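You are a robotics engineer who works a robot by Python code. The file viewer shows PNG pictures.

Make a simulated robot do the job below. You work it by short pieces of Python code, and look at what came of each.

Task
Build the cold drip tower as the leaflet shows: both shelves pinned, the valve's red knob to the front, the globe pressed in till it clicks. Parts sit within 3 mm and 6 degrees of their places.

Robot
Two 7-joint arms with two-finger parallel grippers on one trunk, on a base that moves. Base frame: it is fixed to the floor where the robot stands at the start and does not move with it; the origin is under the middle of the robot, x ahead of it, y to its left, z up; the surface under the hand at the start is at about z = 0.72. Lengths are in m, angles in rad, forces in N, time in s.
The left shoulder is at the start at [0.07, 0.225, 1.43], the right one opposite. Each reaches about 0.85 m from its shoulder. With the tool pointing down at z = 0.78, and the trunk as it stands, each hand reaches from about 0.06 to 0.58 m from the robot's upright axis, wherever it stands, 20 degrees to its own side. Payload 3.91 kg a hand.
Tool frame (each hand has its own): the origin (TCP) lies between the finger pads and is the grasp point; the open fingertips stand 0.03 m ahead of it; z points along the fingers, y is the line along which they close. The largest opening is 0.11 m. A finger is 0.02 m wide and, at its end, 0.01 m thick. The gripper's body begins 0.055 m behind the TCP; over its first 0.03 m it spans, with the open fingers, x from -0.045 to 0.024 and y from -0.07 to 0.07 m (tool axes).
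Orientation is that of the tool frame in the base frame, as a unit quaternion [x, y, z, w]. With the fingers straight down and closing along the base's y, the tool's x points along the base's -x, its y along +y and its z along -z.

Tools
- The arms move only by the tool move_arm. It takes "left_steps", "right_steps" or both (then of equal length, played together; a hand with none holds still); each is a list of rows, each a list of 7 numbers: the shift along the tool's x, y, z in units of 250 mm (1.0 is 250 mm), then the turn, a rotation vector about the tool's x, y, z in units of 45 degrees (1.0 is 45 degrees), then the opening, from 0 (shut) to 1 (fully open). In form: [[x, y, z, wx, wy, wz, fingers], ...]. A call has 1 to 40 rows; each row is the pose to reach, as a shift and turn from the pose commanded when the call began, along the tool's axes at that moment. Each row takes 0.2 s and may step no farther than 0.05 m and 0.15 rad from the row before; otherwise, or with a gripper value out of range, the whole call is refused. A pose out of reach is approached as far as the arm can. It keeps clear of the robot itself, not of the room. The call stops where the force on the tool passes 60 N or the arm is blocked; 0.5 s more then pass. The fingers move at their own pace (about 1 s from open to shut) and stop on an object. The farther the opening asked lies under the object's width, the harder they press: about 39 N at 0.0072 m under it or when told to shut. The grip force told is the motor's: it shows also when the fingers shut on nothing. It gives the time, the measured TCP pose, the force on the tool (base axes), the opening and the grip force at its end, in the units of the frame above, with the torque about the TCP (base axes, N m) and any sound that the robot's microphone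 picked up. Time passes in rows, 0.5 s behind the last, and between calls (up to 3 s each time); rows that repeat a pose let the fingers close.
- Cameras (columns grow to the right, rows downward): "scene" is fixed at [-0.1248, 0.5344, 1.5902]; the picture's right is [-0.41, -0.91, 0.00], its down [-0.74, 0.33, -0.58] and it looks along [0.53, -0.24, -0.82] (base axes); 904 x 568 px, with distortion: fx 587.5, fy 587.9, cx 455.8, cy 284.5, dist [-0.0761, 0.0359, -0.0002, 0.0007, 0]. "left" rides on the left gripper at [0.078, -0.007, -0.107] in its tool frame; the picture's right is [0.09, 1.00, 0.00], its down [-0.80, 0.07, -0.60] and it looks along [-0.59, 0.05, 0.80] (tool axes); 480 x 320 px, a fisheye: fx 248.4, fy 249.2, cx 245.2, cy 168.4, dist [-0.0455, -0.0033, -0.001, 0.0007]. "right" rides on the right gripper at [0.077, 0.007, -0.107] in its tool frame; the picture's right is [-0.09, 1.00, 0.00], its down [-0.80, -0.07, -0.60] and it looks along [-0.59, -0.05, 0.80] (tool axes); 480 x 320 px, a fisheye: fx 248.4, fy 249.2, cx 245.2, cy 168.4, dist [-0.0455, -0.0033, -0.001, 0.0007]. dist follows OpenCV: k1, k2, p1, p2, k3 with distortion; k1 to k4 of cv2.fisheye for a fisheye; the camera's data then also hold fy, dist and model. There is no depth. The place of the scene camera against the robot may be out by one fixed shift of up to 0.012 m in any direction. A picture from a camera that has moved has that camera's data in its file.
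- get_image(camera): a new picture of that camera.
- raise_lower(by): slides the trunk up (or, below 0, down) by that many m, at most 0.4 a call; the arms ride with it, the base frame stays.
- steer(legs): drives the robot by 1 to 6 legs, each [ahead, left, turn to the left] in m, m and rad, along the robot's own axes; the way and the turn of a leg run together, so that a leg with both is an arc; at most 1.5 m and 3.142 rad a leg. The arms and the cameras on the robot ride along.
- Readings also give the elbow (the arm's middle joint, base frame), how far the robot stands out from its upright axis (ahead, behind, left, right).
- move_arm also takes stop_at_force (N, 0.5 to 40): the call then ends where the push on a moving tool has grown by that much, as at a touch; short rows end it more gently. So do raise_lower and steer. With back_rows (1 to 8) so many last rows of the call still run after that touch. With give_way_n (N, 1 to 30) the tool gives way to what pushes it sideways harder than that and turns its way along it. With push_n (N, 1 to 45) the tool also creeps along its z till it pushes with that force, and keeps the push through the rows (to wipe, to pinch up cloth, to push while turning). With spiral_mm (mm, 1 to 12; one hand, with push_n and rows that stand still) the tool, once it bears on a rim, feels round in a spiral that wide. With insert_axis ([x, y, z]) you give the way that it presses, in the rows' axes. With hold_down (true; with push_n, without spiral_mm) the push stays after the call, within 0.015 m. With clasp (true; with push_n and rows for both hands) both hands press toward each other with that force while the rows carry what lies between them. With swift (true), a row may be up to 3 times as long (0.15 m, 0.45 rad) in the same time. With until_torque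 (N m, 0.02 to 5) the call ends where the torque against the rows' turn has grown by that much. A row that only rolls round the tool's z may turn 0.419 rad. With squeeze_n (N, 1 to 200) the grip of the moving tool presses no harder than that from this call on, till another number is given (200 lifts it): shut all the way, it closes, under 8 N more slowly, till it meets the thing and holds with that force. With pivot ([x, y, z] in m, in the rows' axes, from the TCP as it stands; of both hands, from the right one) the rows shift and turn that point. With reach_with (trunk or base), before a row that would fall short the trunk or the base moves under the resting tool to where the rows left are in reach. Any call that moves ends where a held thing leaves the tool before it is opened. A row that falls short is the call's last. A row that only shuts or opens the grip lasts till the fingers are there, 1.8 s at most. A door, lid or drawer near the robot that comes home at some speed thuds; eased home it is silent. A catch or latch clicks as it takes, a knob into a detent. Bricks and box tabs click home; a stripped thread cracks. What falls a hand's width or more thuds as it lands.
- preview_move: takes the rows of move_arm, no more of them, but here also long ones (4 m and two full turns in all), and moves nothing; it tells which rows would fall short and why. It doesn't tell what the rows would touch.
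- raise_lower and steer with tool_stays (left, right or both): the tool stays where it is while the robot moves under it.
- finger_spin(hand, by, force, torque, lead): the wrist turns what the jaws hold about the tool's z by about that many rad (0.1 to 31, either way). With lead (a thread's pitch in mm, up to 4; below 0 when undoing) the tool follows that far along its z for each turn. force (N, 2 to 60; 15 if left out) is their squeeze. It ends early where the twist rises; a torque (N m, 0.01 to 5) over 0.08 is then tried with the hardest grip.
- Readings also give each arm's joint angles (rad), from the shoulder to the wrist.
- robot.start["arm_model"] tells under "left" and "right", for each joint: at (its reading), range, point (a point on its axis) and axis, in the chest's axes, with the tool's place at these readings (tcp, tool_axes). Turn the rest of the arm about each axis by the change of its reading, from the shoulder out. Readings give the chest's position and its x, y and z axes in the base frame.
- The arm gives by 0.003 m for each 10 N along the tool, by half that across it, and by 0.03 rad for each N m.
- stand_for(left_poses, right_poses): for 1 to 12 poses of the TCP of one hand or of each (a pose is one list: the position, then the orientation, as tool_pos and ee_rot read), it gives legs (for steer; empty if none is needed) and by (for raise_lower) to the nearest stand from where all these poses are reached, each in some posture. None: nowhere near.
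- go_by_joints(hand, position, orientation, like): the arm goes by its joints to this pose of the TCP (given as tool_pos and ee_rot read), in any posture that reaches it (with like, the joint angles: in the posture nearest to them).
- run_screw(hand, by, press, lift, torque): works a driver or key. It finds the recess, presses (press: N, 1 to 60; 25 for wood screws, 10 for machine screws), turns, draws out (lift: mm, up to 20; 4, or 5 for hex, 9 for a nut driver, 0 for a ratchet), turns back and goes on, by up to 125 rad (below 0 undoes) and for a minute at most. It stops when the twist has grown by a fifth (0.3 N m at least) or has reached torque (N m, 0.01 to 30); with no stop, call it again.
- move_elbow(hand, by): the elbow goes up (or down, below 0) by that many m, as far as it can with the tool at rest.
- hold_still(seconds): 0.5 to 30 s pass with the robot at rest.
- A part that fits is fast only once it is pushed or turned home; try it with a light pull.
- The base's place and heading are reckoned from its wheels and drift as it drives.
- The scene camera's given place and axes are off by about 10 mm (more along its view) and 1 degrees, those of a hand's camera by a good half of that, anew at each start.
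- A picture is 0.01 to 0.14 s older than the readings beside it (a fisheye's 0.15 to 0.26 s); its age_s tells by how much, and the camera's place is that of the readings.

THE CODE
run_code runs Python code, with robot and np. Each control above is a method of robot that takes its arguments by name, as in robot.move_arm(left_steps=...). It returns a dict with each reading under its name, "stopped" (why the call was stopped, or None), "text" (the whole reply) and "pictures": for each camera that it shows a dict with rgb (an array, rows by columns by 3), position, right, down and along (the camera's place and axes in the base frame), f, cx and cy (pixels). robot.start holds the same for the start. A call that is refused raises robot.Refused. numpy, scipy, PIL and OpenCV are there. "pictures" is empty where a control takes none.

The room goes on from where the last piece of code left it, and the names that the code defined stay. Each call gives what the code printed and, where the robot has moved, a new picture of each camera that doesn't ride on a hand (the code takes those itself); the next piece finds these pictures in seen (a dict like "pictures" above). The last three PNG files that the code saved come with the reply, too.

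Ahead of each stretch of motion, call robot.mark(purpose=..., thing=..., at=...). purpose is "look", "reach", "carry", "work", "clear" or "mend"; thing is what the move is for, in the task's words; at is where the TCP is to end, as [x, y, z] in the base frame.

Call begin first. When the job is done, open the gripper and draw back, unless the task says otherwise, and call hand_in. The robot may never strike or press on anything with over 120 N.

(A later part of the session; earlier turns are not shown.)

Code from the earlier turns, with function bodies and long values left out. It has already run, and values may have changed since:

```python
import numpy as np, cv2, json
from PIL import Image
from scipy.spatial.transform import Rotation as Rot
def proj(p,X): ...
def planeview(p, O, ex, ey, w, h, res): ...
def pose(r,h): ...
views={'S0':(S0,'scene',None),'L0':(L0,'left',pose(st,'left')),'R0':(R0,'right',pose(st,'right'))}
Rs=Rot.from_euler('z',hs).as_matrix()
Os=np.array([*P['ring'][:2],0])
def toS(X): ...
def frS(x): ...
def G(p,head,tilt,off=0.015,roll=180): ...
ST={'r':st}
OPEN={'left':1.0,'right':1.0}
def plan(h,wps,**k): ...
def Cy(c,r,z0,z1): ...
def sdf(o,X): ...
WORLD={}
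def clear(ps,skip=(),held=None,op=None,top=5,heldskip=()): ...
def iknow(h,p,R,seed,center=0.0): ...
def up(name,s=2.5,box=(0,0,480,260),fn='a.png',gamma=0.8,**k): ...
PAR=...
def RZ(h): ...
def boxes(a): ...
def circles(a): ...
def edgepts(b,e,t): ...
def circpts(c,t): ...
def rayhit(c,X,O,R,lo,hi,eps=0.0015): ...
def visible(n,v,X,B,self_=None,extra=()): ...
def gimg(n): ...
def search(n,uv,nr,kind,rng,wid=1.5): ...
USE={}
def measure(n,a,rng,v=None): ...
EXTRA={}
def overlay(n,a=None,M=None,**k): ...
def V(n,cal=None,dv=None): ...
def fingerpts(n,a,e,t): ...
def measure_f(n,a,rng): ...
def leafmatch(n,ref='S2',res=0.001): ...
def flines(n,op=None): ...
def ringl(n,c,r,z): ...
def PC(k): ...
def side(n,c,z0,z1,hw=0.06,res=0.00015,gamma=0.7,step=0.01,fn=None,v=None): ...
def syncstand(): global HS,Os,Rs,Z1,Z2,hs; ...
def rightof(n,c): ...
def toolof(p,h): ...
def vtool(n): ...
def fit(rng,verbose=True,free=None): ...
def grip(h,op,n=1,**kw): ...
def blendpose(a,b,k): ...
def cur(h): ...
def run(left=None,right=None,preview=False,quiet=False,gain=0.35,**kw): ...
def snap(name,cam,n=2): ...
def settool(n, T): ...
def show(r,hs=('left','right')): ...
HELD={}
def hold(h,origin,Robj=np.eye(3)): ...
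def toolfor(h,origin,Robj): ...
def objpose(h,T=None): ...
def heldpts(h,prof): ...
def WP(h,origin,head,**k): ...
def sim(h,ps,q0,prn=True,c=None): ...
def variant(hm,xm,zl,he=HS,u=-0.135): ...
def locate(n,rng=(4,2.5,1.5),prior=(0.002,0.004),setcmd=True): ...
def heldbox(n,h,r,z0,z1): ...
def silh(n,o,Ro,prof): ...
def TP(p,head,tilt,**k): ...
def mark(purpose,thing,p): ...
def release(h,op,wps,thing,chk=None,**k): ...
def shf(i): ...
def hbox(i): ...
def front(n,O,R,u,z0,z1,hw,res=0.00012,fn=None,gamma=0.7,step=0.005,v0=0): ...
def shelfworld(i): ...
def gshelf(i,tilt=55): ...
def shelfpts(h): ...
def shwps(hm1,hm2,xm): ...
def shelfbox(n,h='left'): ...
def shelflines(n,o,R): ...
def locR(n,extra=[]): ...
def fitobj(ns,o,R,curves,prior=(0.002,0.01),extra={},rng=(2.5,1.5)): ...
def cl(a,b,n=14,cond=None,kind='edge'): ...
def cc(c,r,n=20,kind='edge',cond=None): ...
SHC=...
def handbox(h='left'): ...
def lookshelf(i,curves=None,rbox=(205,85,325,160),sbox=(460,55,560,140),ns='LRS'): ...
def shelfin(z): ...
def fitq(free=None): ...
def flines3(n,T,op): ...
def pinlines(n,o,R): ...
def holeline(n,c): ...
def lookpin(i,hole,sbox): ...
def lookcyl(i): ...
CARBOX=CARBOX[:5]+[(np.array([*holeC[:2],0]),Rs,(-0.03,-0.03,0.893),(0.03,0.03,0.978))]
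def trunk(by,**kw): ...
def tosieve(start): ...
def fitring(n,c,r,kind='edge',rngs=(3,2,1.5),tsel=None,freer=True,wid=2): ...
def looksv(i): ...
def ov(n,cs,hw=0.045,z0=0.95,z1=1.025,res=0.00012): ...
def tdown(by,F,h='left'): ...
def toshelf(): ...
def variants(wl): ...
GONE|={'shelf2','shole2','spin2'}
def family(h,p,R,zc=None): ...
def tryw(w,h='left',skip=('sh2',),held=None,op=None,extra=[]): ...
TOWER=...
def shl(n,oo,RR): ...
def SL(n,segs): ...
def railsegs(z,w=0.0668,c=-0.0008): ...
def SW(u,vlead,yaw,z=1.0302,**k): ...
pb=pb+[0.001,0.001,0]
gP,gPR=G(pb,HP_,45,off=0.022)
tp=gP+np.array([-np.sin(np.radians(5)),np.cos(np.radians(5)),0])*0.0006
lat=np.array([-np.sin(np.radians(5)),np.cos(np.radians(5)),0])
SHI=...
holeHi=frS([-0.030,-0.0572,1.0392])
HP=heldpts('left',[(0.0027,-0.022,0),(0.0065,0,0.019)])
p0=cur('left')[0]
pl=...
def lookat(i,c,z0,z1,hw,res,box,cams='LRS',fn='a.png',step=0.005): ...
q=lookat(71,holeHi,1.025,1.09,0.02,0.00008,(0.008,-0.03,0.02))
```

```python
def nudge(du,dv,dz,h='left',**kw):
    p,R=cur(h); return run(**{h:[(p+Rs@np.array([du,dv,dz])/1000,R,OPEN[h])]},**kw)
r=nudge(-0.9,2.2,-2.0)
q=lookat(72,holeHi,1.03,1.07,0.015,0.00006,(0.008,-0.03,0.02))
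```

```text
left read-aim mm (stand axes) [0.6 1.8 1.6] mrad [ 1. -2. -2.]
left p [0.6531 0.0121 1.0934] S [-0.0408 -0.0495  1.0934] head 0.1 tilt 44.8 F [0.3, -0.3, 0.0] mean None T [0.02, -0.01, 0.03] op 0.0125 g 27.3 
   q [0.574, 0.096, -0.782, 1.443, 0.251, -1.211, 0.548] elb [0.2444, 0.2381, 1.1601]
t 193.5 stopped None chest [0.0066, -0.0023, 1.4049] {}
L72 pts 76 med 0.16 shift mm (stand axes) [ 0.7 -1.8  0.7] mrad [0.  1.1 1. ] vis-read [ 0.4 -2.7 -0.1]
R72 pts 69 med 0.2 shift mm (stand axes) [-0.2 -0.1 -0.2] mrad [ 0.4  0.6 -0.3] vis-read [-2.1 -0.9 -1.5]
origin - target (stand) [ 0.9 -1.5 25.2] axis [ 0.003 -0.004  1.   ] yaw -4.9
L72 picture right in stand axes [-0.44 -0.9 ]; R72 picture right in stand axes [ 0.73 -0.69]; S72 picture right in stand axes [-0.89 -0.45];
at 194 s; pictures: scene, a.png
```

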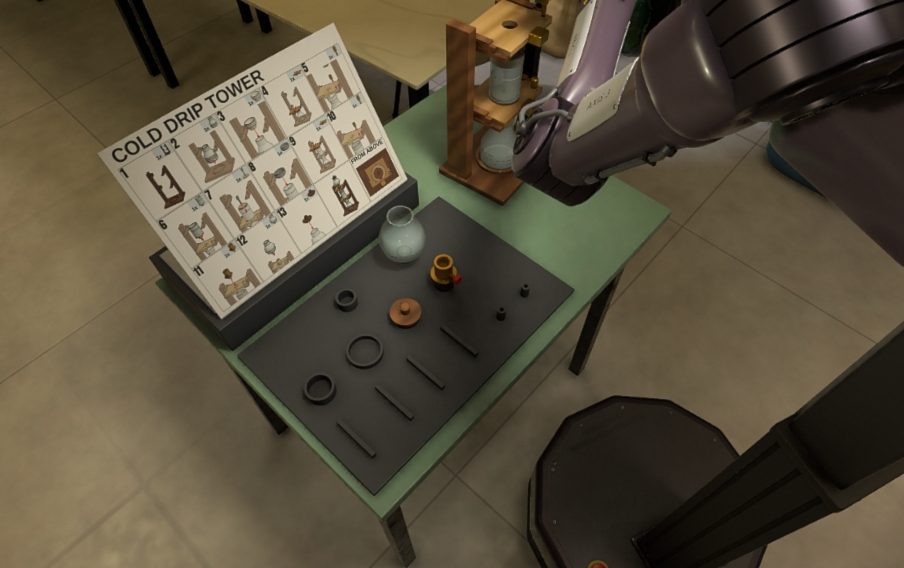

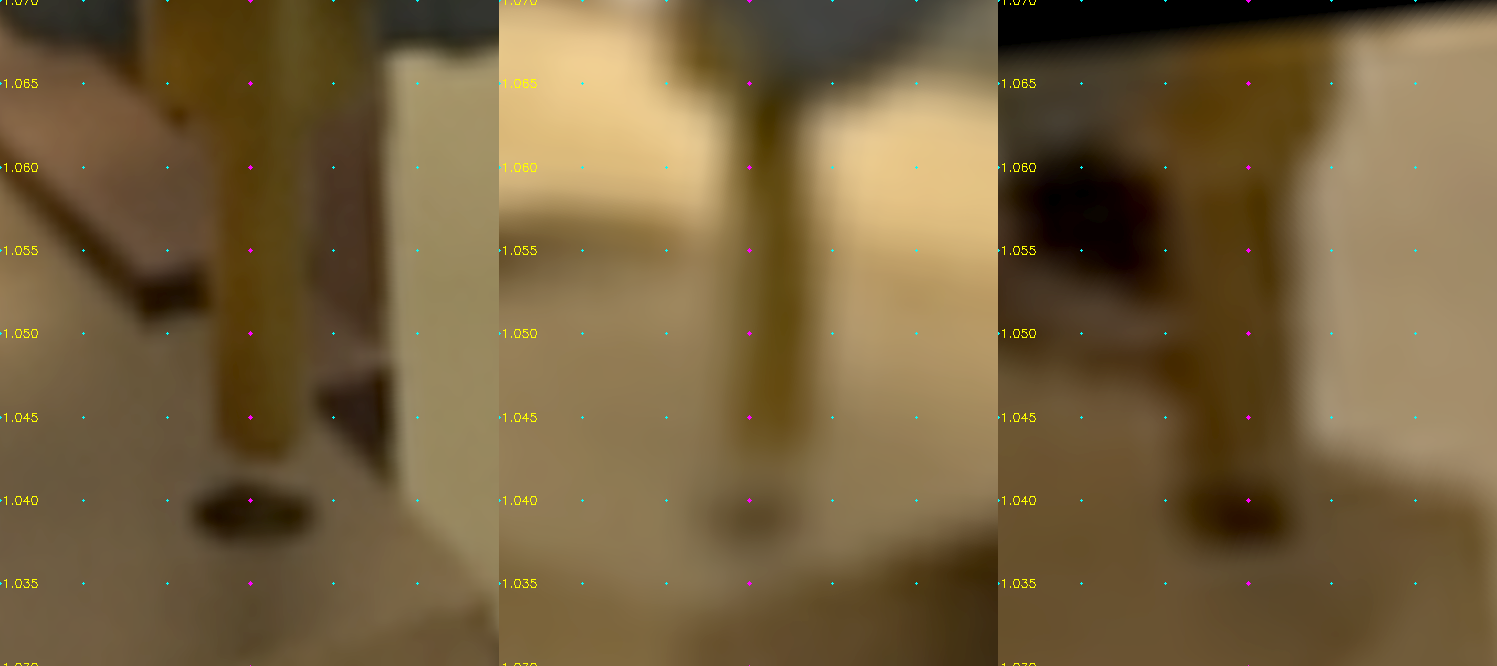

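```python
r=nudge(-0.7,0.8,-1.5)
q=lookat(73,holeHi,1.03,1.07,0.015,0.00006,(0.008,-0.03,0.02))
```

```text
left read-aim mm (stand axes) [-0.9  1.9  0.2] mrad [ 0. -3. -3.]
left p [0.6521 0.0115 1.092 ] S [-0.0419 -0.0495  1.092 ] head 0.1 tilt 44.8 F [-0.1, -0.2, 0.2] mean None T [-0.01, -0.02, 0.01] op 0.0125 g 27.7 
   q [0.569, 0.099, -0.784, 1.447, 0.253, -1.21, 0.548] elb [0.2468, 0.2389, 1.1617]
t 194.1 stopped None chest [0.0066, -0.0024, 1.4049] {}
L73 pts 83 med 0.25 shift mm (stand axes) [-0.4  0.2 -1.2] mrad [-0.5  1.6  1.2] vis-read [ 0.1 -0.8 -1.2]
R73 pts 70 med 0.21 shift mm (stand axes) [-0.3  0.1  0. ] mrad [ 0.1 -0.2 -0.2] vis-read [-1.9 -0.8 -1.6]
origin - target (stand) [-0.6  0.4 22.7] axis [ 0.004 -0.004  1.   ] yaw -4.9
L73 picture right in stand axes [-0.44 -0.9 ]; R73 picture right in stand axes [ 0.73 -0.69]; S73 picture right in stand axes [-0.89 -0.45];
at 194 s; pictures: scene, a.png
```

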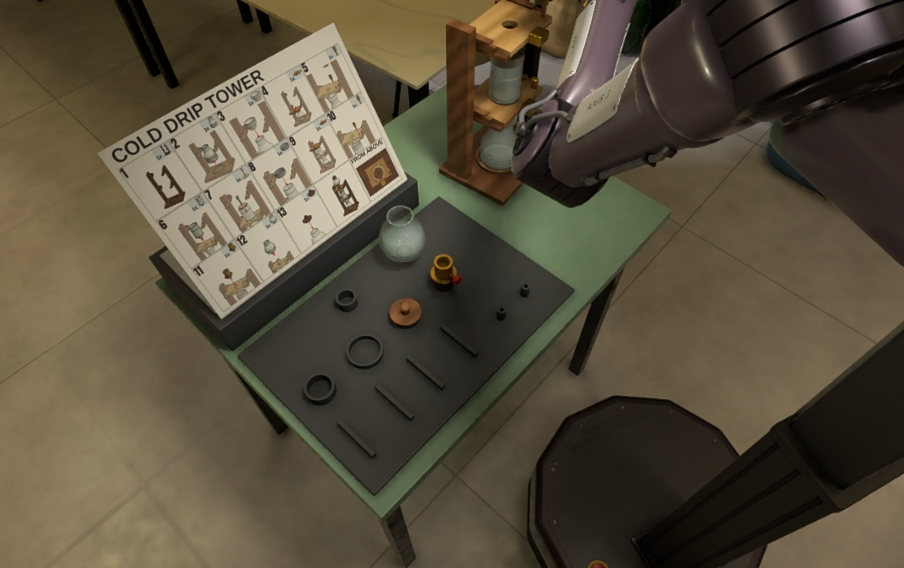

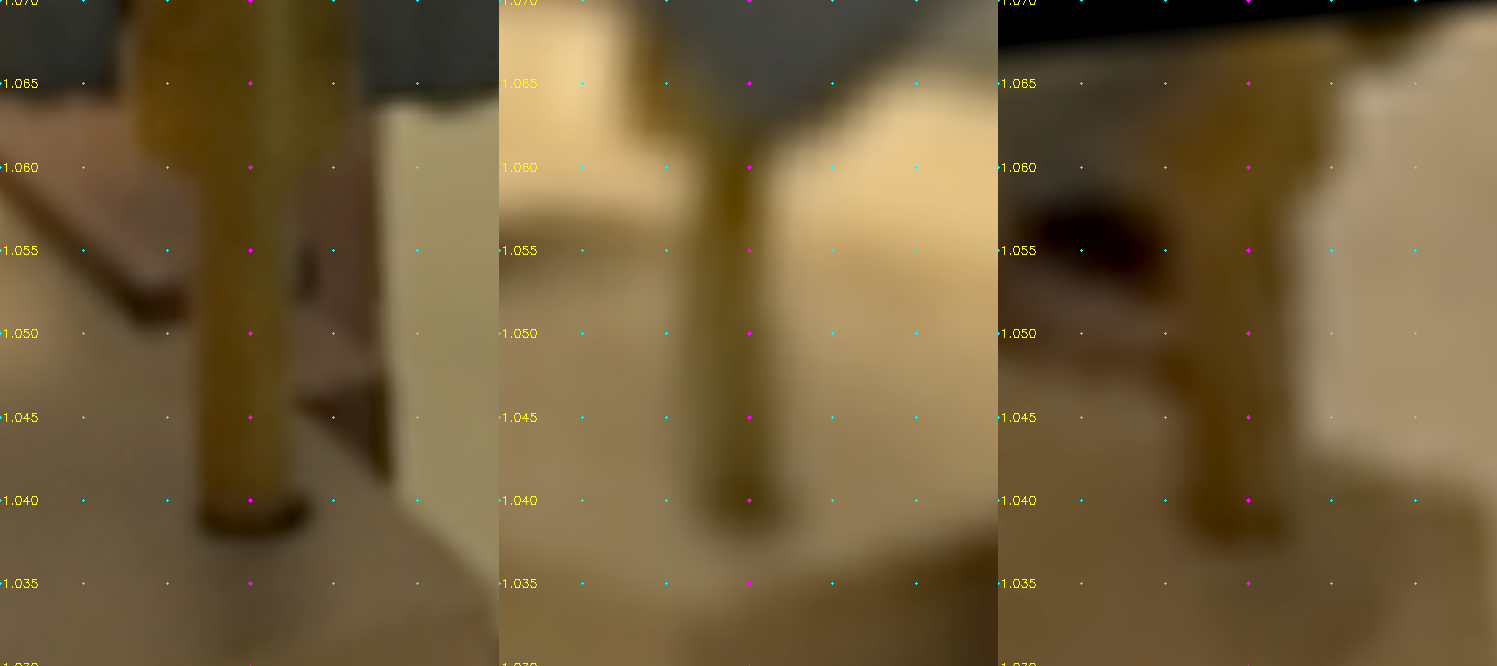

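```python
p0,R0=cur('left'); m0=pose(ST['r'],'left')
pl=[(p0+Rs@[0.0001,-0.0004,0]-[0,0,d],R0,0.0) for d in (0.002,0.005,0.009,0.013,0.017,0.020,0.022,0.024,0.026)]
r=run(left=pl,stop_at_force=4.5)
print((pose(r,'left')[0]-m0[0])@Rs)
q=lookat(74,holeHi,1.015,1.07,0.02,0.00008,(0.008,-0.03,0.02))
```

```text
left read-aim mm (stand axes) [-0.7  0.6  5.1] mrad [-1. -3. -5.]
left p [0.652  0.0107 1.0699] S [-0.0424 -0.0502  1.0699] head -0.1 tilt 44.8 F [1.8, -1.6, 0.0] mean None T [-0.05, -0.03, -0.03] op 0.0125 g 27.4 
   q [0.56, 0.106, -0.806, 1.403, 0.236, -1.155, 0.59] elb [0.238, 0.2416, 1.159]
t 196.7 stopped stopped in row 9 (left hand): the force on the tool changed by as much as was asked; the commanded pose now lies on the row's line, as far along as the tool got chest [0.0062, -0.0029, 1.4055] {'stopped in row 9 (left hand)': "the force on the tool changed by as much as was asked; the commanded pose now lies on the row's line, as far along as the tool got"}
[-0.0005 -0.0006 -0.0221]
L74 pts 96 med 0.23 shift mm (stand axes) [ 0.9 -0.4 -2. ] mrad [1.2 3.7 5.3] vis-read [ 1.1 -0.5 -2.1]
R74 pts 55 med 0.19 shift mm (stand axes) [-1.  -0.5  0.4] mrad [-0.4  0.2 -1.3] vis-read [-2.8 -1.3 -1.2]
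origin - target (stand) [-0.1  0.1 -0.3] axis [ 0.004 -0.005  1.   ] yaw -4.9
L74 picture right in stand axes [-0.44 -0.9 ]; R74 picture right in stand axes [ 0.73 -0.69]; S74 picture right in stand axes [-0.89 -0.45];
at 197 s; pictures: scene, a.png
```

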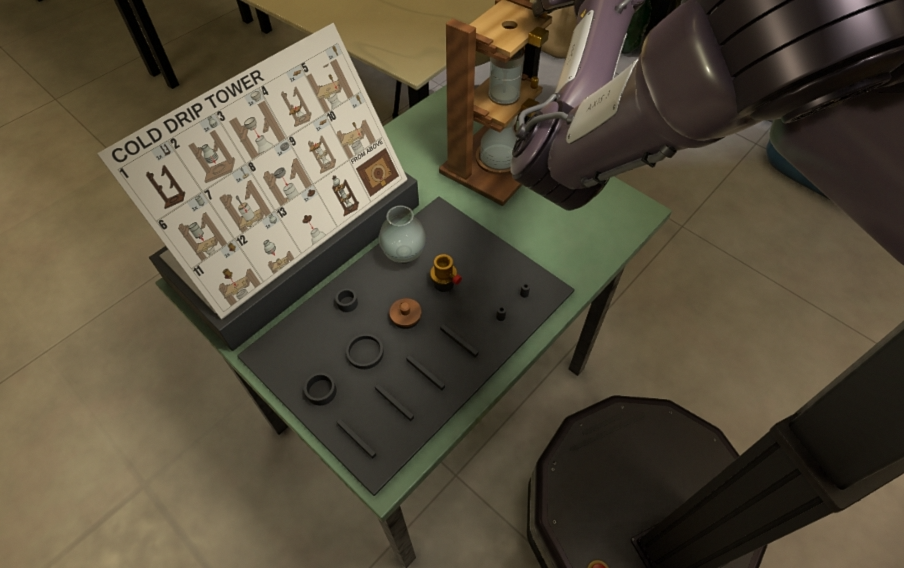

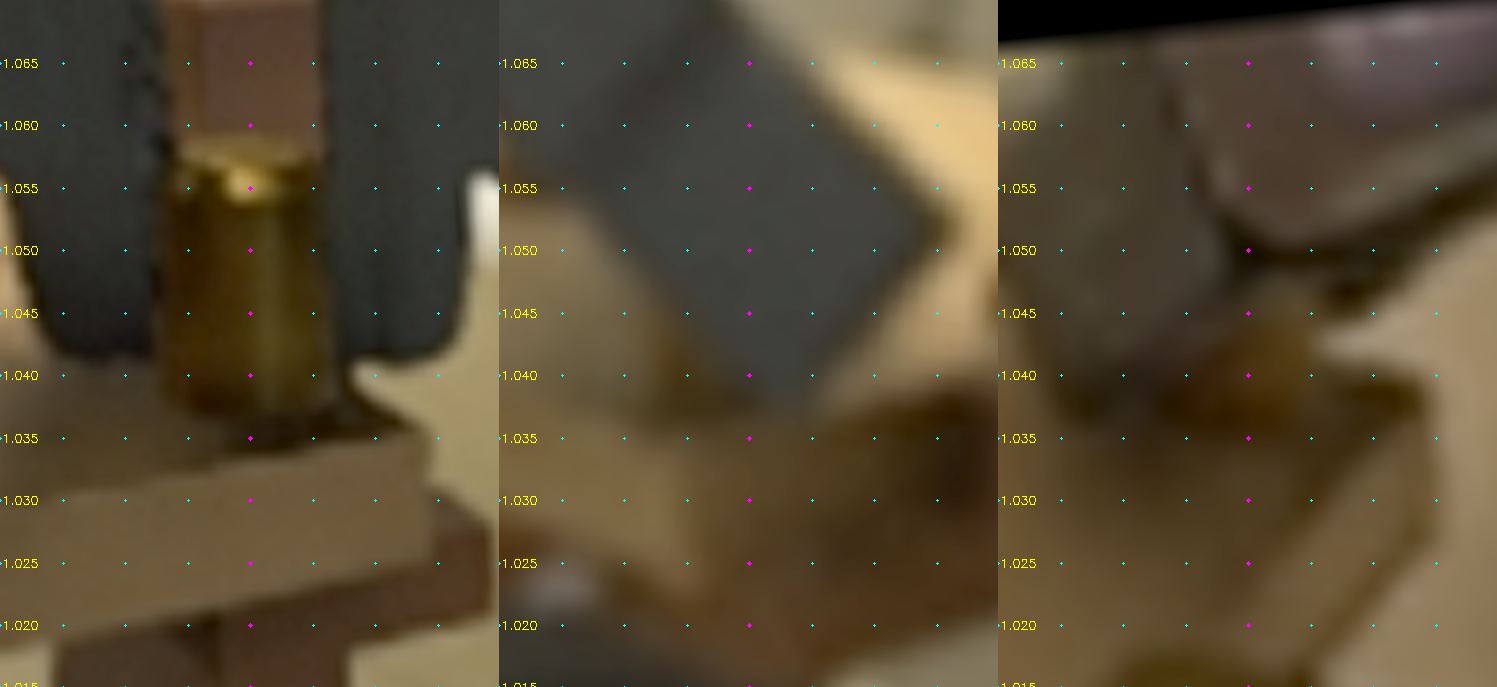

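```python
vc=PC('valve'); print(vc, PC('globe'), PC('lid'))
cands=[]
for n in views:
    v=V(n); d=vc-v['position']; 
    try: uv=proj(v,vc[None])[0]
    except: continue
    h,w=v['rgb'].shape[:2]
    if d@v['along']>0 and 20<uv[0]<w-20 and 20<uv[1]<h-20 and n[0]!='S': cands.append((np.linalg.norm(d),n,uv.round(),round(np.degrees(np.arctan2(d[1],d[0]))),round(np.degrees(np.arcsin(-d[2]/np.linalg.norm(d))))))
for c in sorted(cands)[:22]: print(round(c[0],3),c[1:])
```

```text
[0.4262 0.3075 0.7942] [0.5119 0.3483 0.8418] [0.3899 0.3944 0.7455]
0.14 ('L44', array([356.,  38.]), 37, 64)
0.145 ('L43', array([355.,  40.]), 36, 65)
0.186 ('L28', array([50., 63.]), -19, 12)
0.186 ('L35', array([50., 63.]), -19, 12)
0.201 ('L42', array([323.,  30.]), 36, 72)
0.261 ('L70', array([287., 198.]), 18, 2)
0.266 ('L69', array([287., 193.]), 18, 3)
0.28 ('R31', array([282., 196.]), 50, 2)
0.286 ('R30', array([282., 193.]), 50, 2)
0.291 ('L68', array([282., 174.]), 17, 8)
0.318 ('L56', array([147., 230.]), 4, 3)
0.318 ('L55', array([147., 230.]), 4, 3)
0.319 ('R29', array([275., 169.]), 50, 8)
0.342 ('L1', array([152.,  94.]), -47, 62)
0.347 ('L54', array([158., 202.]), 6, 9)
0.393 ('L17', array([ 60., 213.]), -17, 2)
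0.395 ('L18', array([ 60., 213.]), -17, 2)
0.413 ('L20', array([458., 116.]), 89, 23)
0.425 ('L16', array([ 75., 189.]), -14, 8)
0.427 ('L19', array([446., 129.]), 85, 22)
0.462 ('L67', array([449.,  23.]), 101, 42)
0.468 ('L66', array([443.,  31.]), 98, 41)
at 197 s; pictures: none, as the robot has not moved
```

```python
ims=[side(n,vc,0.72,0.81,0.04,res=0.00018,step=0.01) for n in ('L54','R29','L17','L20')]
Image.fromarray(np.hstack(ims)).save('a.png')
def top(n,c,z,hw=0.045,res=0.00015,g=0.7):
    v=V(n); a=planeview(v,np.array([c[0]+hw,c[1]+hw,z]),[0,-1,0],[-1,0,0],int(2*hw/res),int(2*hw/res),res); a=np.ascontiguousarray((255*(a/255.)**g).astype(np.uint8))
    for x in np.arange(-0.04,0.041,0.01):
        for y in np.arange(-0.04,0.041,0.01): cv2.circle(a,(int(round((hw-y)/res)),int(round((hw-x)/res))),2 if abs(x)+abs(y)<1e-6 else 1,(255,0,255) if abs(x)+abs(y)<1e-6 else (0,255,255),-1)
    return a
Image.fromarray(np.hstack([top(n,vc,0.773) for n in ('L43','L42','S68')])).save('b.png')
Image.fromarray(np.hstack([side(n,vc,0.72,0.81,0.04,res=0.00018,step=0.01) for n in ('L28','L55','R31','L68')])).save('c.png')
```

```text
at 197 s; pictures: a.png, b.png, c.png
```

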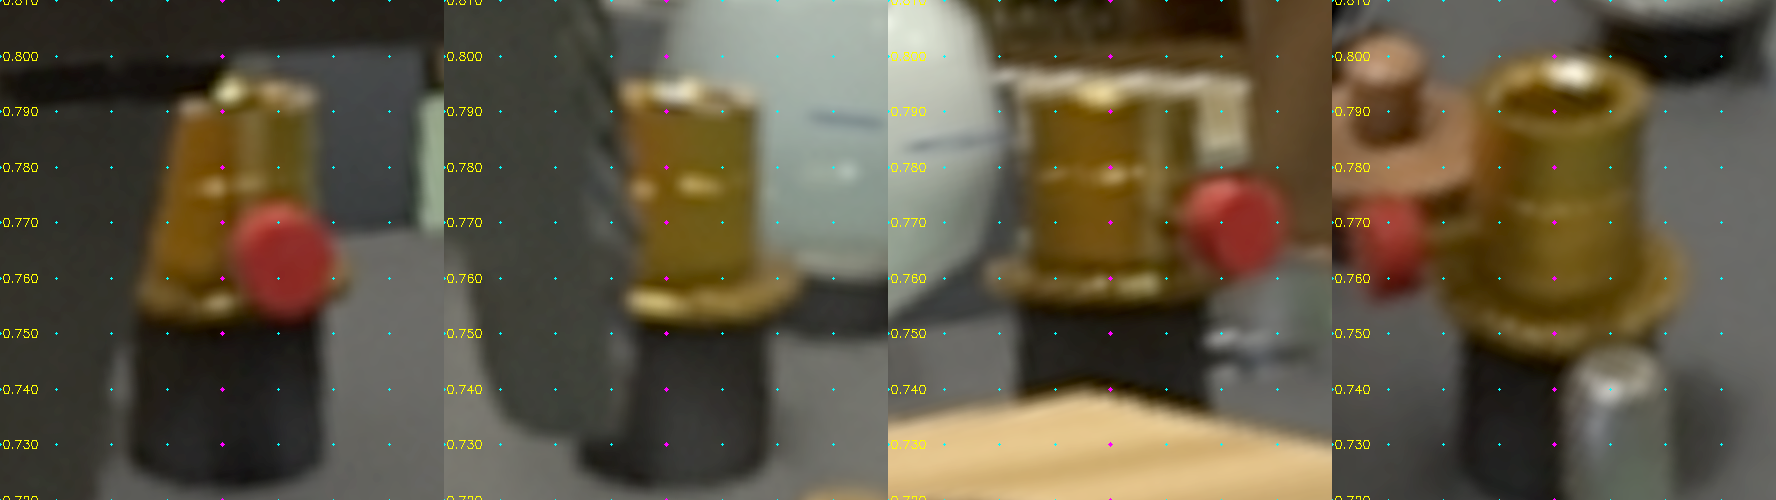

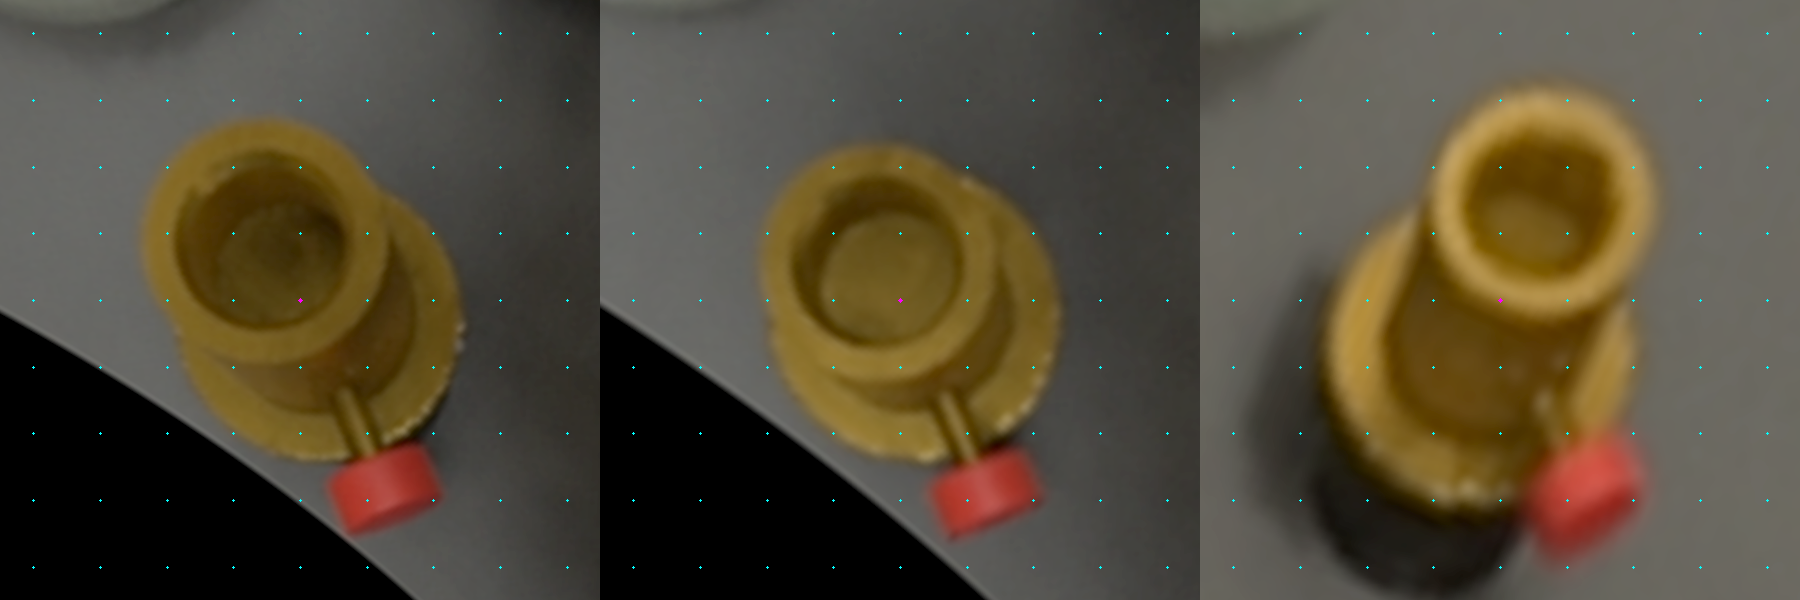

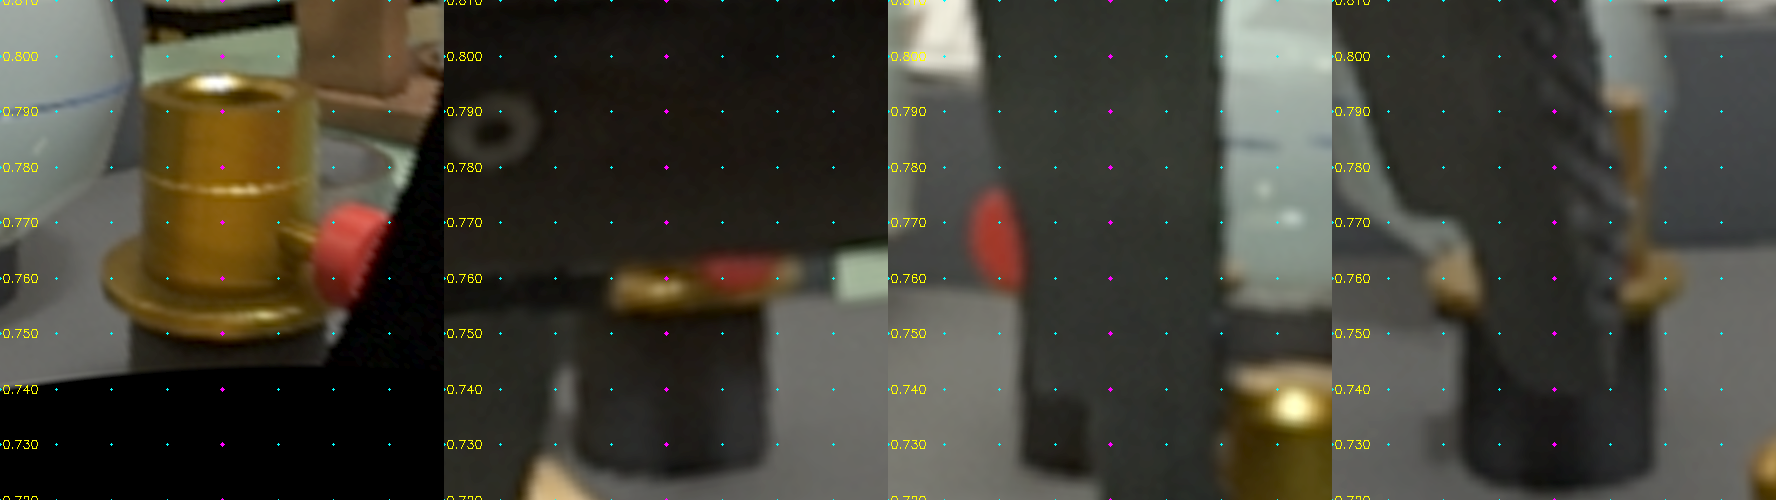

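```python
WORLD['pinB']=[Cy(pb,0.0075,0.726,0.753)]; WORLD['pinHi']=[Cy(holeHi,0.0065,1.039,1.058)]
vc=np.array([0.4272,0.3066,0.782]); HV=22.9
gV,gVR=G(vc,HV,45,off=0.018); preV=gV-0.05*gVR[:,2]+[0,0,0.01]
p0,R0=cur('left')
Wv=[dict(p=p0-0.04*R0[:,2],b=0.025),TP([0.50,0.10,1.08],-3,45,b=0.08,op=0.46),TP([0.385,0.275,0.90],18,45,b=0.06),dict(p=preV,R=gVR)]
OPEN['left']=0.21; pl=tryw(Wv,skip=(),extra=[(gV,gVR,0.46)]); run(left=pl,preview=True); OPEN['left']=0.0
clear([(gV,gVR,0.46)],top=6); print(WORLD['valve'])
```

```text
15 margin [0.91 0.52 1.72 0.42 0.79 0.73 1.99] err 0.0002 end [-0.22  0.72 -0.85  1.64  0.68 -0.69  0.94] elb [0.034 0.407 1.175]
clear: fing/pinHi 5@0, fing/shelfHi 11@0, fing/rail2 22@0, fing/valve 30@14
15 rows: every row is in reach
clear: fing/valve -12@0, fing/globe 38@0, fing/lid 39@0, fing/table 41@0, body/pinB 46@0, body/valve 49@0
[('c', array([0.4261, 0.3075]), 0.0165, 0.7255, 0.794), ('c', array([0.4261, 0.3075]), 0.036, 0.75, 0.78)]
at 197 s; pictures: scene
```

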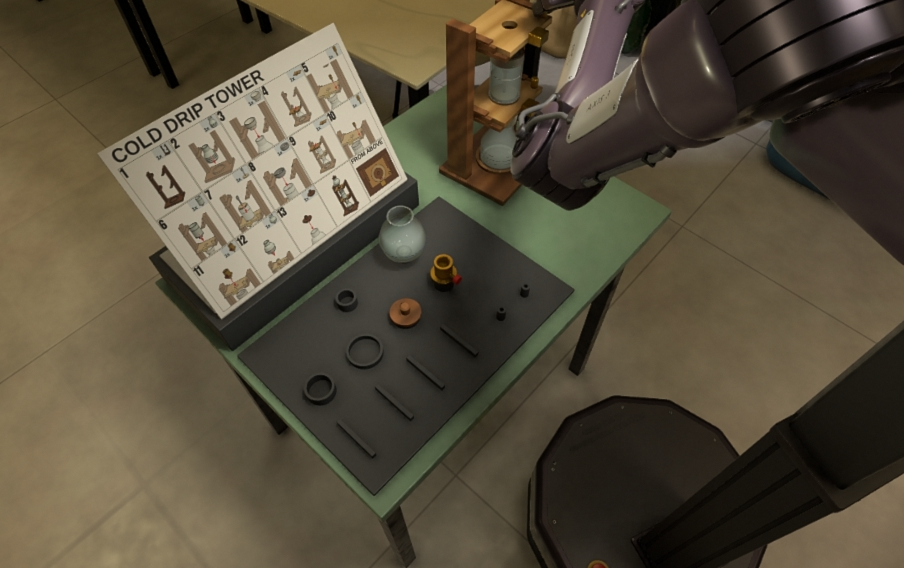

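```python
mark('clear','pin',Wv[0]['p']); grip('left',0.21)
mark('reach','valve',gV)
r=run(left=plan('left',Wv))
snap('L75','left'); snap('R75','right'); snap('S75','scene')
USE['L75']=set(GONE)|{'valve'}; EXTRA['L75']=CARBOX; q=locate('L75'); print('to grasp (tool)',(gV-cur('left')[0])@gVR, Rot.from_matrix(gVR@cur('left')[1].T).as_rotvec())
up('L75',s=3,fn='a.png',pts=q)
side('L75',vc,0.72,0.81,0.04,res=0.00012,step=0.005,fn='b.png')
locR('R75',TOWER+SHI)
Image.fromarray(np.hstack([side(n,holeHi,1.0,1.07,0.03,res=0.0001,step=0.005) for n in ('R75','S75')])).save('c.png')
```

```text
left p [0.6521 0.0108 1.0689] S [-0.0423 -0.0501  1.0689] head 0.1 tilt 44.8 F [0.3, 0.0, -0.5] mean [0.6, -0.2, 0.21] T [-0.01, 0.01, 0.0] op 0.0234 g 0.0 
   q [0.56, 0.106, -0.808, 1.403, 0.237, -1.157, 0.59] elb [0.238, 0.2416, 1.159]
t 197.4 stopped None chest [0.0058, -0.0025, 1.4055] {}
left read-aim mm (stand axes) [-1.3 -1.1  0.3] mrad [-2. -6. -1.]
left p [0.3823 0.2863 0.8404] S [-0.1427  0.3222  0.8404] head 22.8 tilt 44.6 F [0.1, -0.5, -0.2] mean None T [0.0, 0.0, 0.02] op 0.0509 g 0.0 
   q [-0.19, 0.735, -0.902, 1.644, 0.723, -0.705, 0.946] elb [0.0391, 0.4135, 1.1738]
t 201.4 stopped None chest [0.0047, 0.0008, 1.4068] {}
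L75 pts 259 med 0.26 shift mm (stand axes) [ 0.   1.3 -0.7] mrad [-3.  -0.3  3.9] vis-read [ 0.8  2.  -1. ]
to grasp (tool) [ 0.0062 -0.0008  0.057 ] [ 0.0022  0.0043 -0.0038]
R75 pts 105 med 0.28 shift mm (stand axes) [0.1 0.8 0.2] mrad [ 1.1 -0.2  0.2] vis-read [-1.7 -1.4 -0.3]
at 201 s; pictures: scene, a.png, b.png, c.png
```

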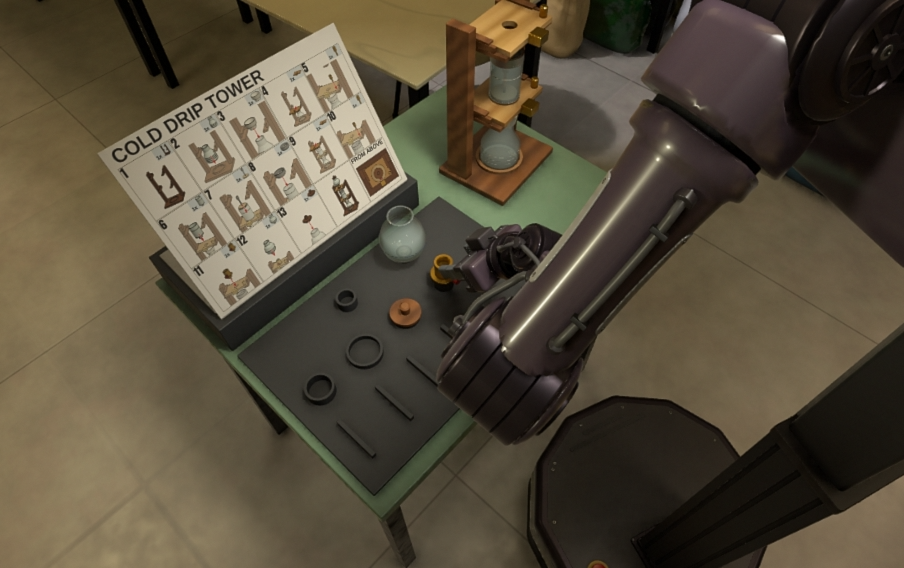

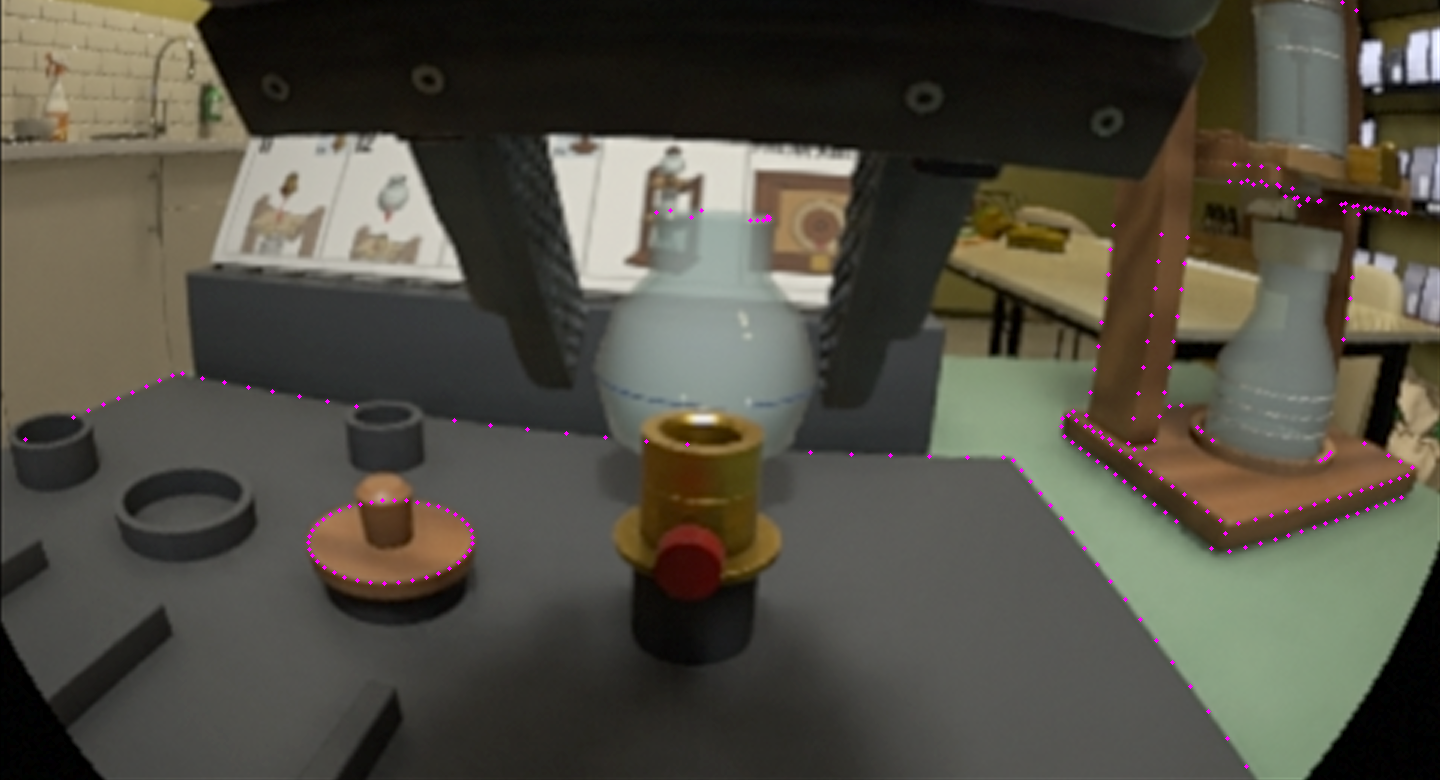

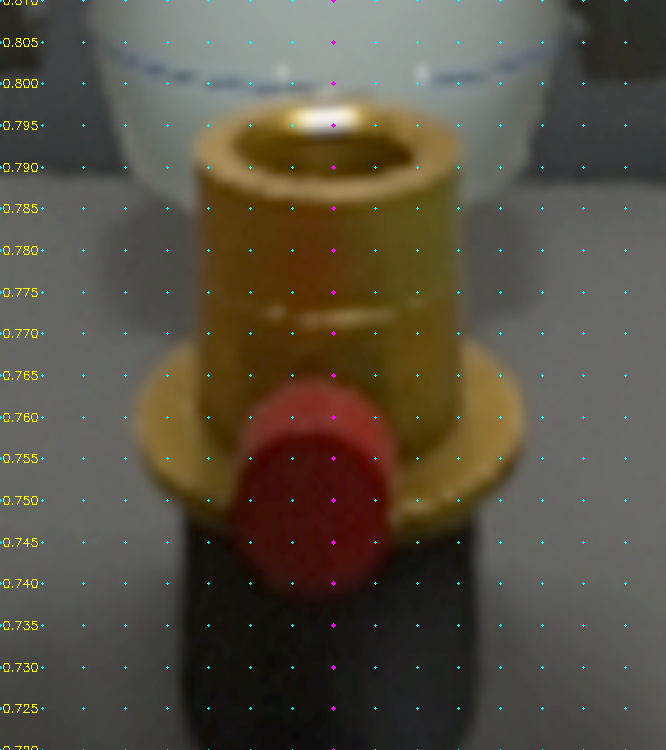

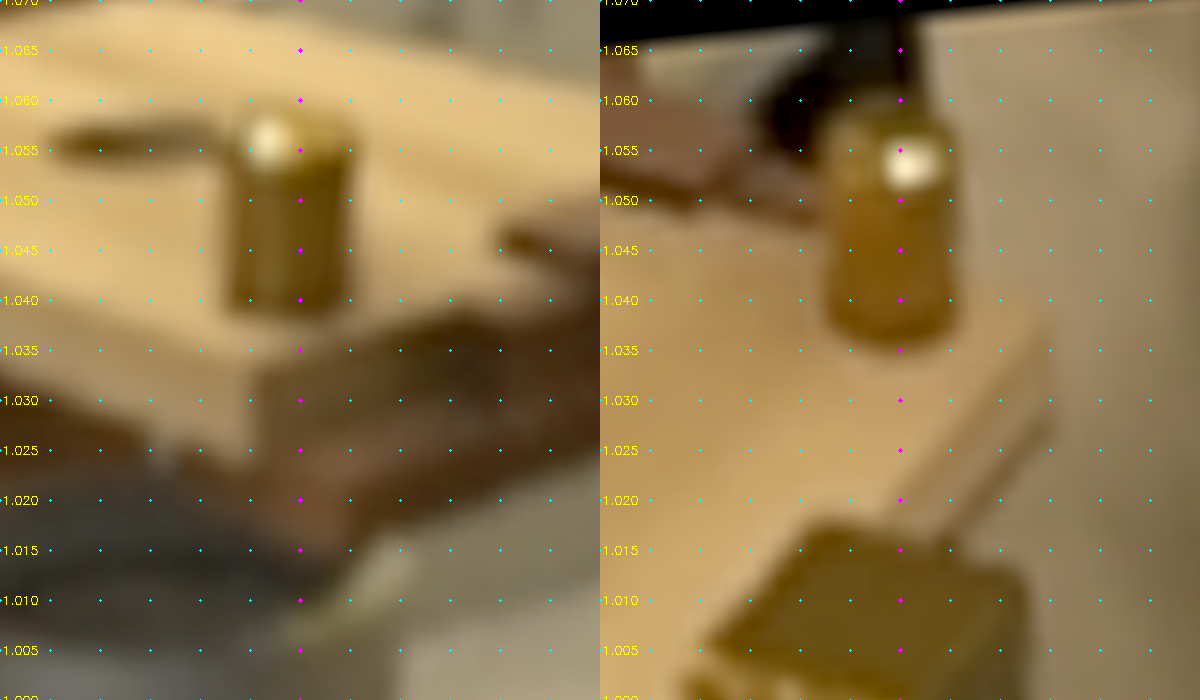

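```python
pl=plan('left',[dict(p=gV-0.015*gVR[:,2],R=gVR,b=0.012),dict(p=gV,R=gVR,v=0.02)])
r=run(left=pl)
snap('L76','left'); USE['L76']=set(GONE)|{'valve'}; EXTRA['L76']=CARBOX; q=locate('L76'); print('to grasp (tool)',(gV-cur('left')[0])@gVR, Rot.from_matrix(gVR@cur('left')[1].T).as_rotvec())
side('L76',vc,0.72,0.81,0.04,res=0.00012,step=0.005,fn='b.png')
```

```text
left read-aim mm (stand axes) [ 1.9 -0.9  1.1] mrad [6. 0. 2.]
left p [0.4176 0.3018 0.7958] S [-0.1044  0.3184  0.7958] head 23.3 tilt 45.1 F [0.7, 0.0, 0.2] mean None T [0.02, 0.03, -0.01] op 0.0509 g 0.1 
   q [-0.093, 0.628, -0.866, 1.396, 0.578, -0.611, 1.018] elb [0.0572, 0.3881, 1.1556]
t 202.6 stopped None chest [0.0051, 0.0008, 1.4068] {}
L76 pts 204 med 0.27 shift mm (stand axes) [-0.9 -0.4  0.8] mrad [ 0.8 -0.5  2.9] vis-read [-2.   0.2  0.2]
to grasp (tool) [0.0009 0.0007 0.0009] [-0.0032 -0.0017 -0.0037]
at 203 s; pictures: scene, b.png
```

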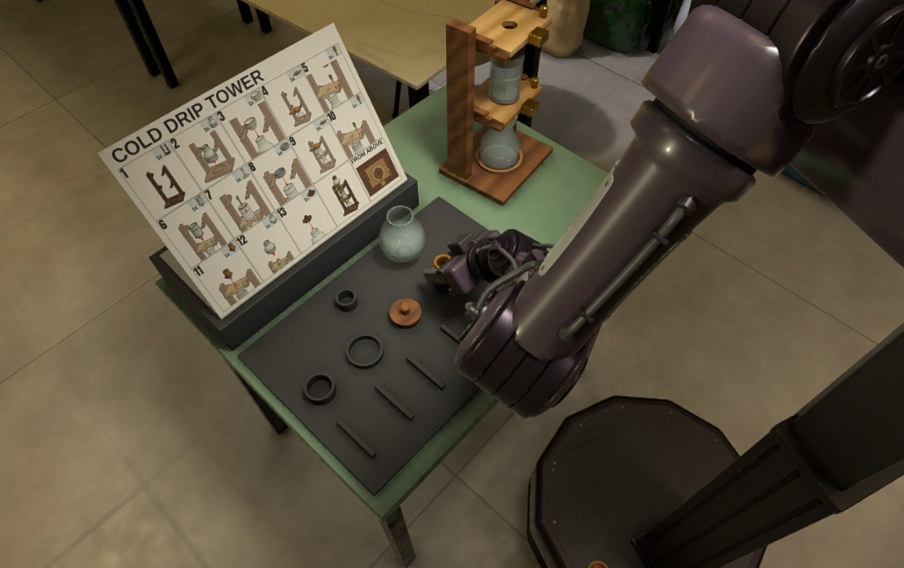

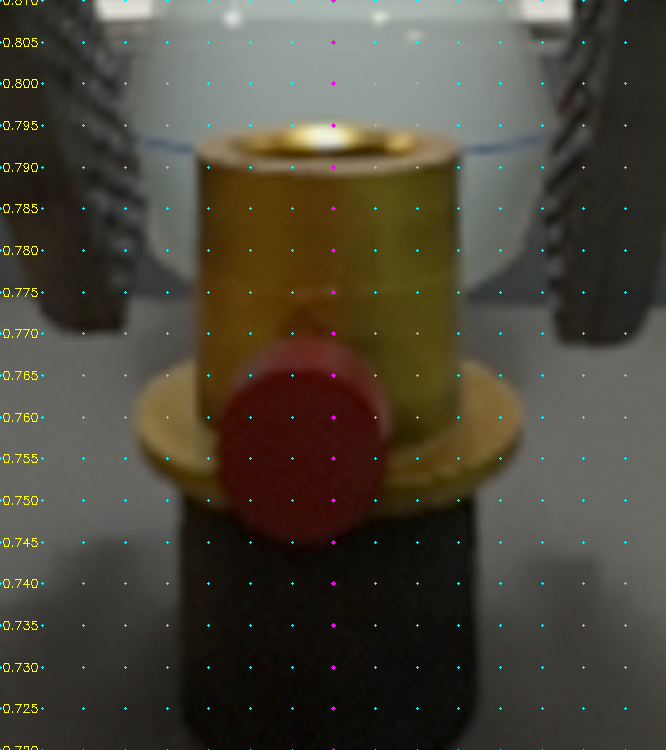

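```python
p,R=cur('left'); tp=p+R@[0.0007,0.0013,0.0009]
r=run(left=[(tp,R,0.46),(tp,R,0.0)],squeeze_n=35)
snap('L77','left'); USE['L77']=set(GONE)|{'valve'}; EXTRA['L77']=CARBOX; q=locate('L77')
side('L77',vc,0.72,0.81,0.04,res=0.00012,step=0.005,fn='b.png')
latV=np.array([-np.sin(np.radians(HV)),np.cos(np.radians(HV)),0])
hold('left',np.array([vc[0],vc[1],0.7562])+latV*0.0004,RZ(np.radians(22.6))); print(HELD['left'][0])
GONE|={'valve'}
USE['L71']=USE['L19']|GONE
for n in ('L71','L72','L73','L74'): fitring(n,frS([0.001,-0.0003,1.0392]),0.0132)
holeV=frS([0.0012,-0.0003,1.0392])
HP=heldpts('left',[(0.0125,-0.03,0),(0.023,0,0.005),(0.016,0.005,0.038)])
p0=cur('left')[0]
pl=tryw([dict(p=p0+[0,0,0.04],b=0.0,v=0.02),dict(p=p0+[0.0,0,0.10],b=0.04),WP('left',[0.49,0.20,1.03],0,b=0.08),WP('left',frS([-0.07,0.02,1.115]),HS-10,b=0.04),WP('left',holeV+[0,0,0.056],HS,b=0.012),WP('left',holeV+[0,0,0.037],HS,v=0.02)],skip=('valve',),held=HP,op=0.032)
run(left=pl,preview=True)
```

```text
left read-aim mm (stand axes) [-0.1  1.2  0.2] mrad [-2.  0. -8.]
left p [0.4147 0.3032 0.7951] S [-0.1062  0.321   0.7951] head 22.8 tilt 45.0 F [0.3, -0.9, 1.6] mean None T [-0.08, -0.06, -0.01] op 0.0314 g 35.0 
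   q [-0.098, 0.634, -0.862, 1.395, 0.569, -0.597, 1.025] elb [0.0604, 0.3896, 1.1551]
t 204.0 stopped None chest [0.0045, 0.0007, 1.4069] {}
L77 pts 191 med 0.25 shift mm (stand axes) [ 1.   0.4 -0.9] mrad [-3.1  0.1 -3.3] vis-read [ 1.4 -0.2 -1.3]
[ 0.0185 -0.0012  0.0347]
L71 ring [0.6651 0.0749 0.013 ] S [ 0.0004 -0.0006  1.0392] n 60 med 0.07
L72 ring [0.6652 0.0748 0.0131] S [ 0.0005 -0.0007  1.0392] n 60 med 0.09
L73 ring [0.6651 0.0748 0.0131] S [ 0.0004 -0.0007  1.0392] n 60 med 0.1
L74 ring [0.6642 0.075  0.0129] S [-0.0003 -0.      1.0392] n 56 med 0.09
18 margin [0.98 0.6  1.57 0.37 0.9  0.39 1.73] err 0.0001 end [ 0.82  0.2  -0.99  1.36  0.08 -1.53  1.27] elb [0.294 0.268 1.212]
clear: held/shelfHi 7@17, held/table 15@0, held/globe 28@0, fing/globe 35@0
18 rows: every row is in reach
at 204 s; pictures: scene, b.png
```

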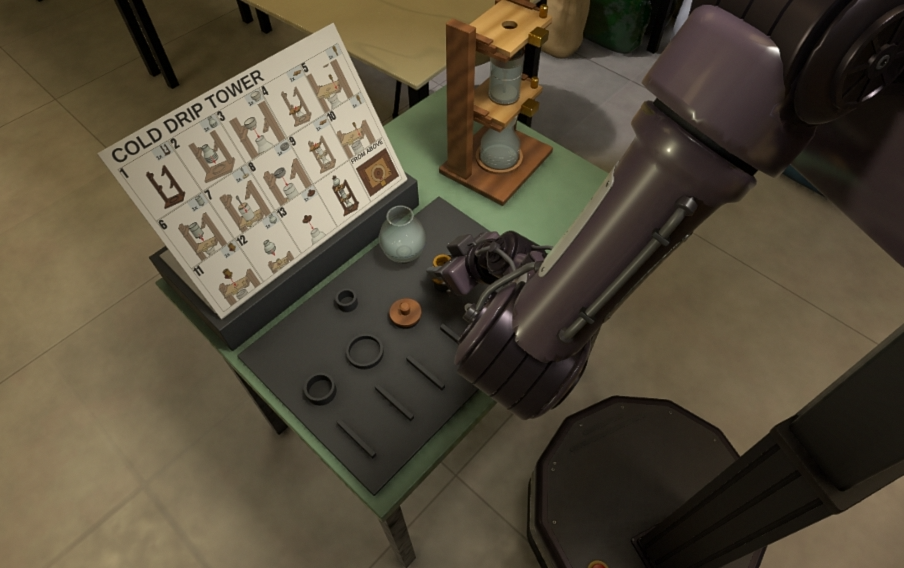

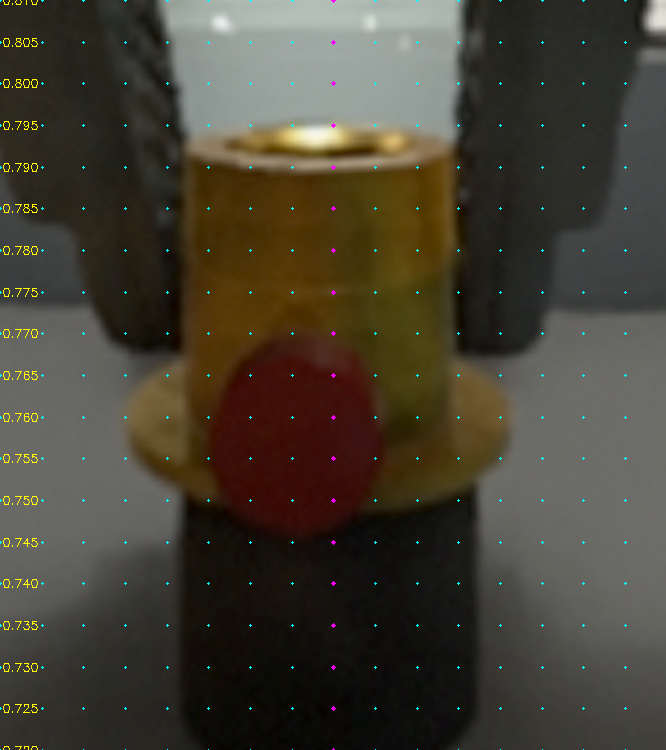

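```python
hold('left',np.array([vc[0],vc[1],0.7562])+latV*0.0017,RZ(np.radians(23.0))); print(HELD['left'][0])
holeV=frS([0.0006,-0.0006,1.0392])
HP=heldpts('left',[(0.0125,-0.03,0),(0.023,0,0.005),(0.016,0.005,0.038)])
pl=tryw([dict(p=p0+[0,0,0.04]-latV*0.0008,b=0.0,v=0.02),dict(p=p0+[0.0,0,0.10],b=0.04),WP('left',[0.49,0.20,1.03],0,b=0.08),WP('left',frS([-0.07,0.02,1.115]),HS-10,b=0.04),WP('left',holeV+[0,0,0.056],HS,b=0.012),WP('left',holeV+[0,0,0.036],HS,v=0.02)],skip=('valve',),held=HP,op=0.032)
mark('carry','valve',toolfor('left',holeV,Rs)[0])
r=run(left=pl)
q=lookat(78,holeV,1.025,1.115,0.03,0.00011,(0.036,-0.03,0.04),cams='LRS')
up('L78',s=3,fn='b.png',pts=q)
```

```text
[0.0185 0.0001 0.0347]
18 margin [0.98 0.6  1.57 0.37 0.89 0.39 1.73] err 0.0001 end [ 0.81  0.2  -0.99  1.35  0.07 -1.53  1.27] elb [0.294 0.267 1.212]
clear: held/shelfHi 6@17, held/table 15@0, held/globe 28@0, fing/globe 35@0
left read-aim mm (stand axes) [-1.7 -2.5 -0.1] mrad [ 5.  3. -4.]
left p [0.655  0.0663 1.1127] S [-0.0126 -0.0032  1.1127] head 29.1 tilt 45.2 F [0.5, -0.1, -1.3] mean None T [0.02, -0.01, 0.03] op 0.0317 g 34.8 
   q [0.813, 0.204, -1.011, 1.375, 0.115, -1.545, 1.241] elb [0.2931, 0.2688, 1.2114]
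t 208.1 stopped None chest [0.0077, -0.0021, 1.4071] {}
L78 pts 95 med 0.25 shift mm (stand axes) [-0.1 -2.4 -1.5] mrad [ 2.1  3.2 -1.1] vis-read [ 0.9 -0.9 -1.5]
R78 pts 77 med 0.22 shift mm (stand axes) [-0.6 -0.4 -0.2] mrad [-0.9 -0.1 -1. ] vis-read [-1.4 -0.1 -0.7]
origin - target (stand) [-0.9 -3.3 34.3] axis [ 0.004 -0.004  1.   ] yaw 29.1
L78 picture right in stand axes [ 0.07 -1.  ]; R78 picture right in stand axes [ 0.75 -0.66]; S78 picture right in stand axes [-0.86 -0.5 ];
at 208 s; pictures: scene, a.png, b.png
```

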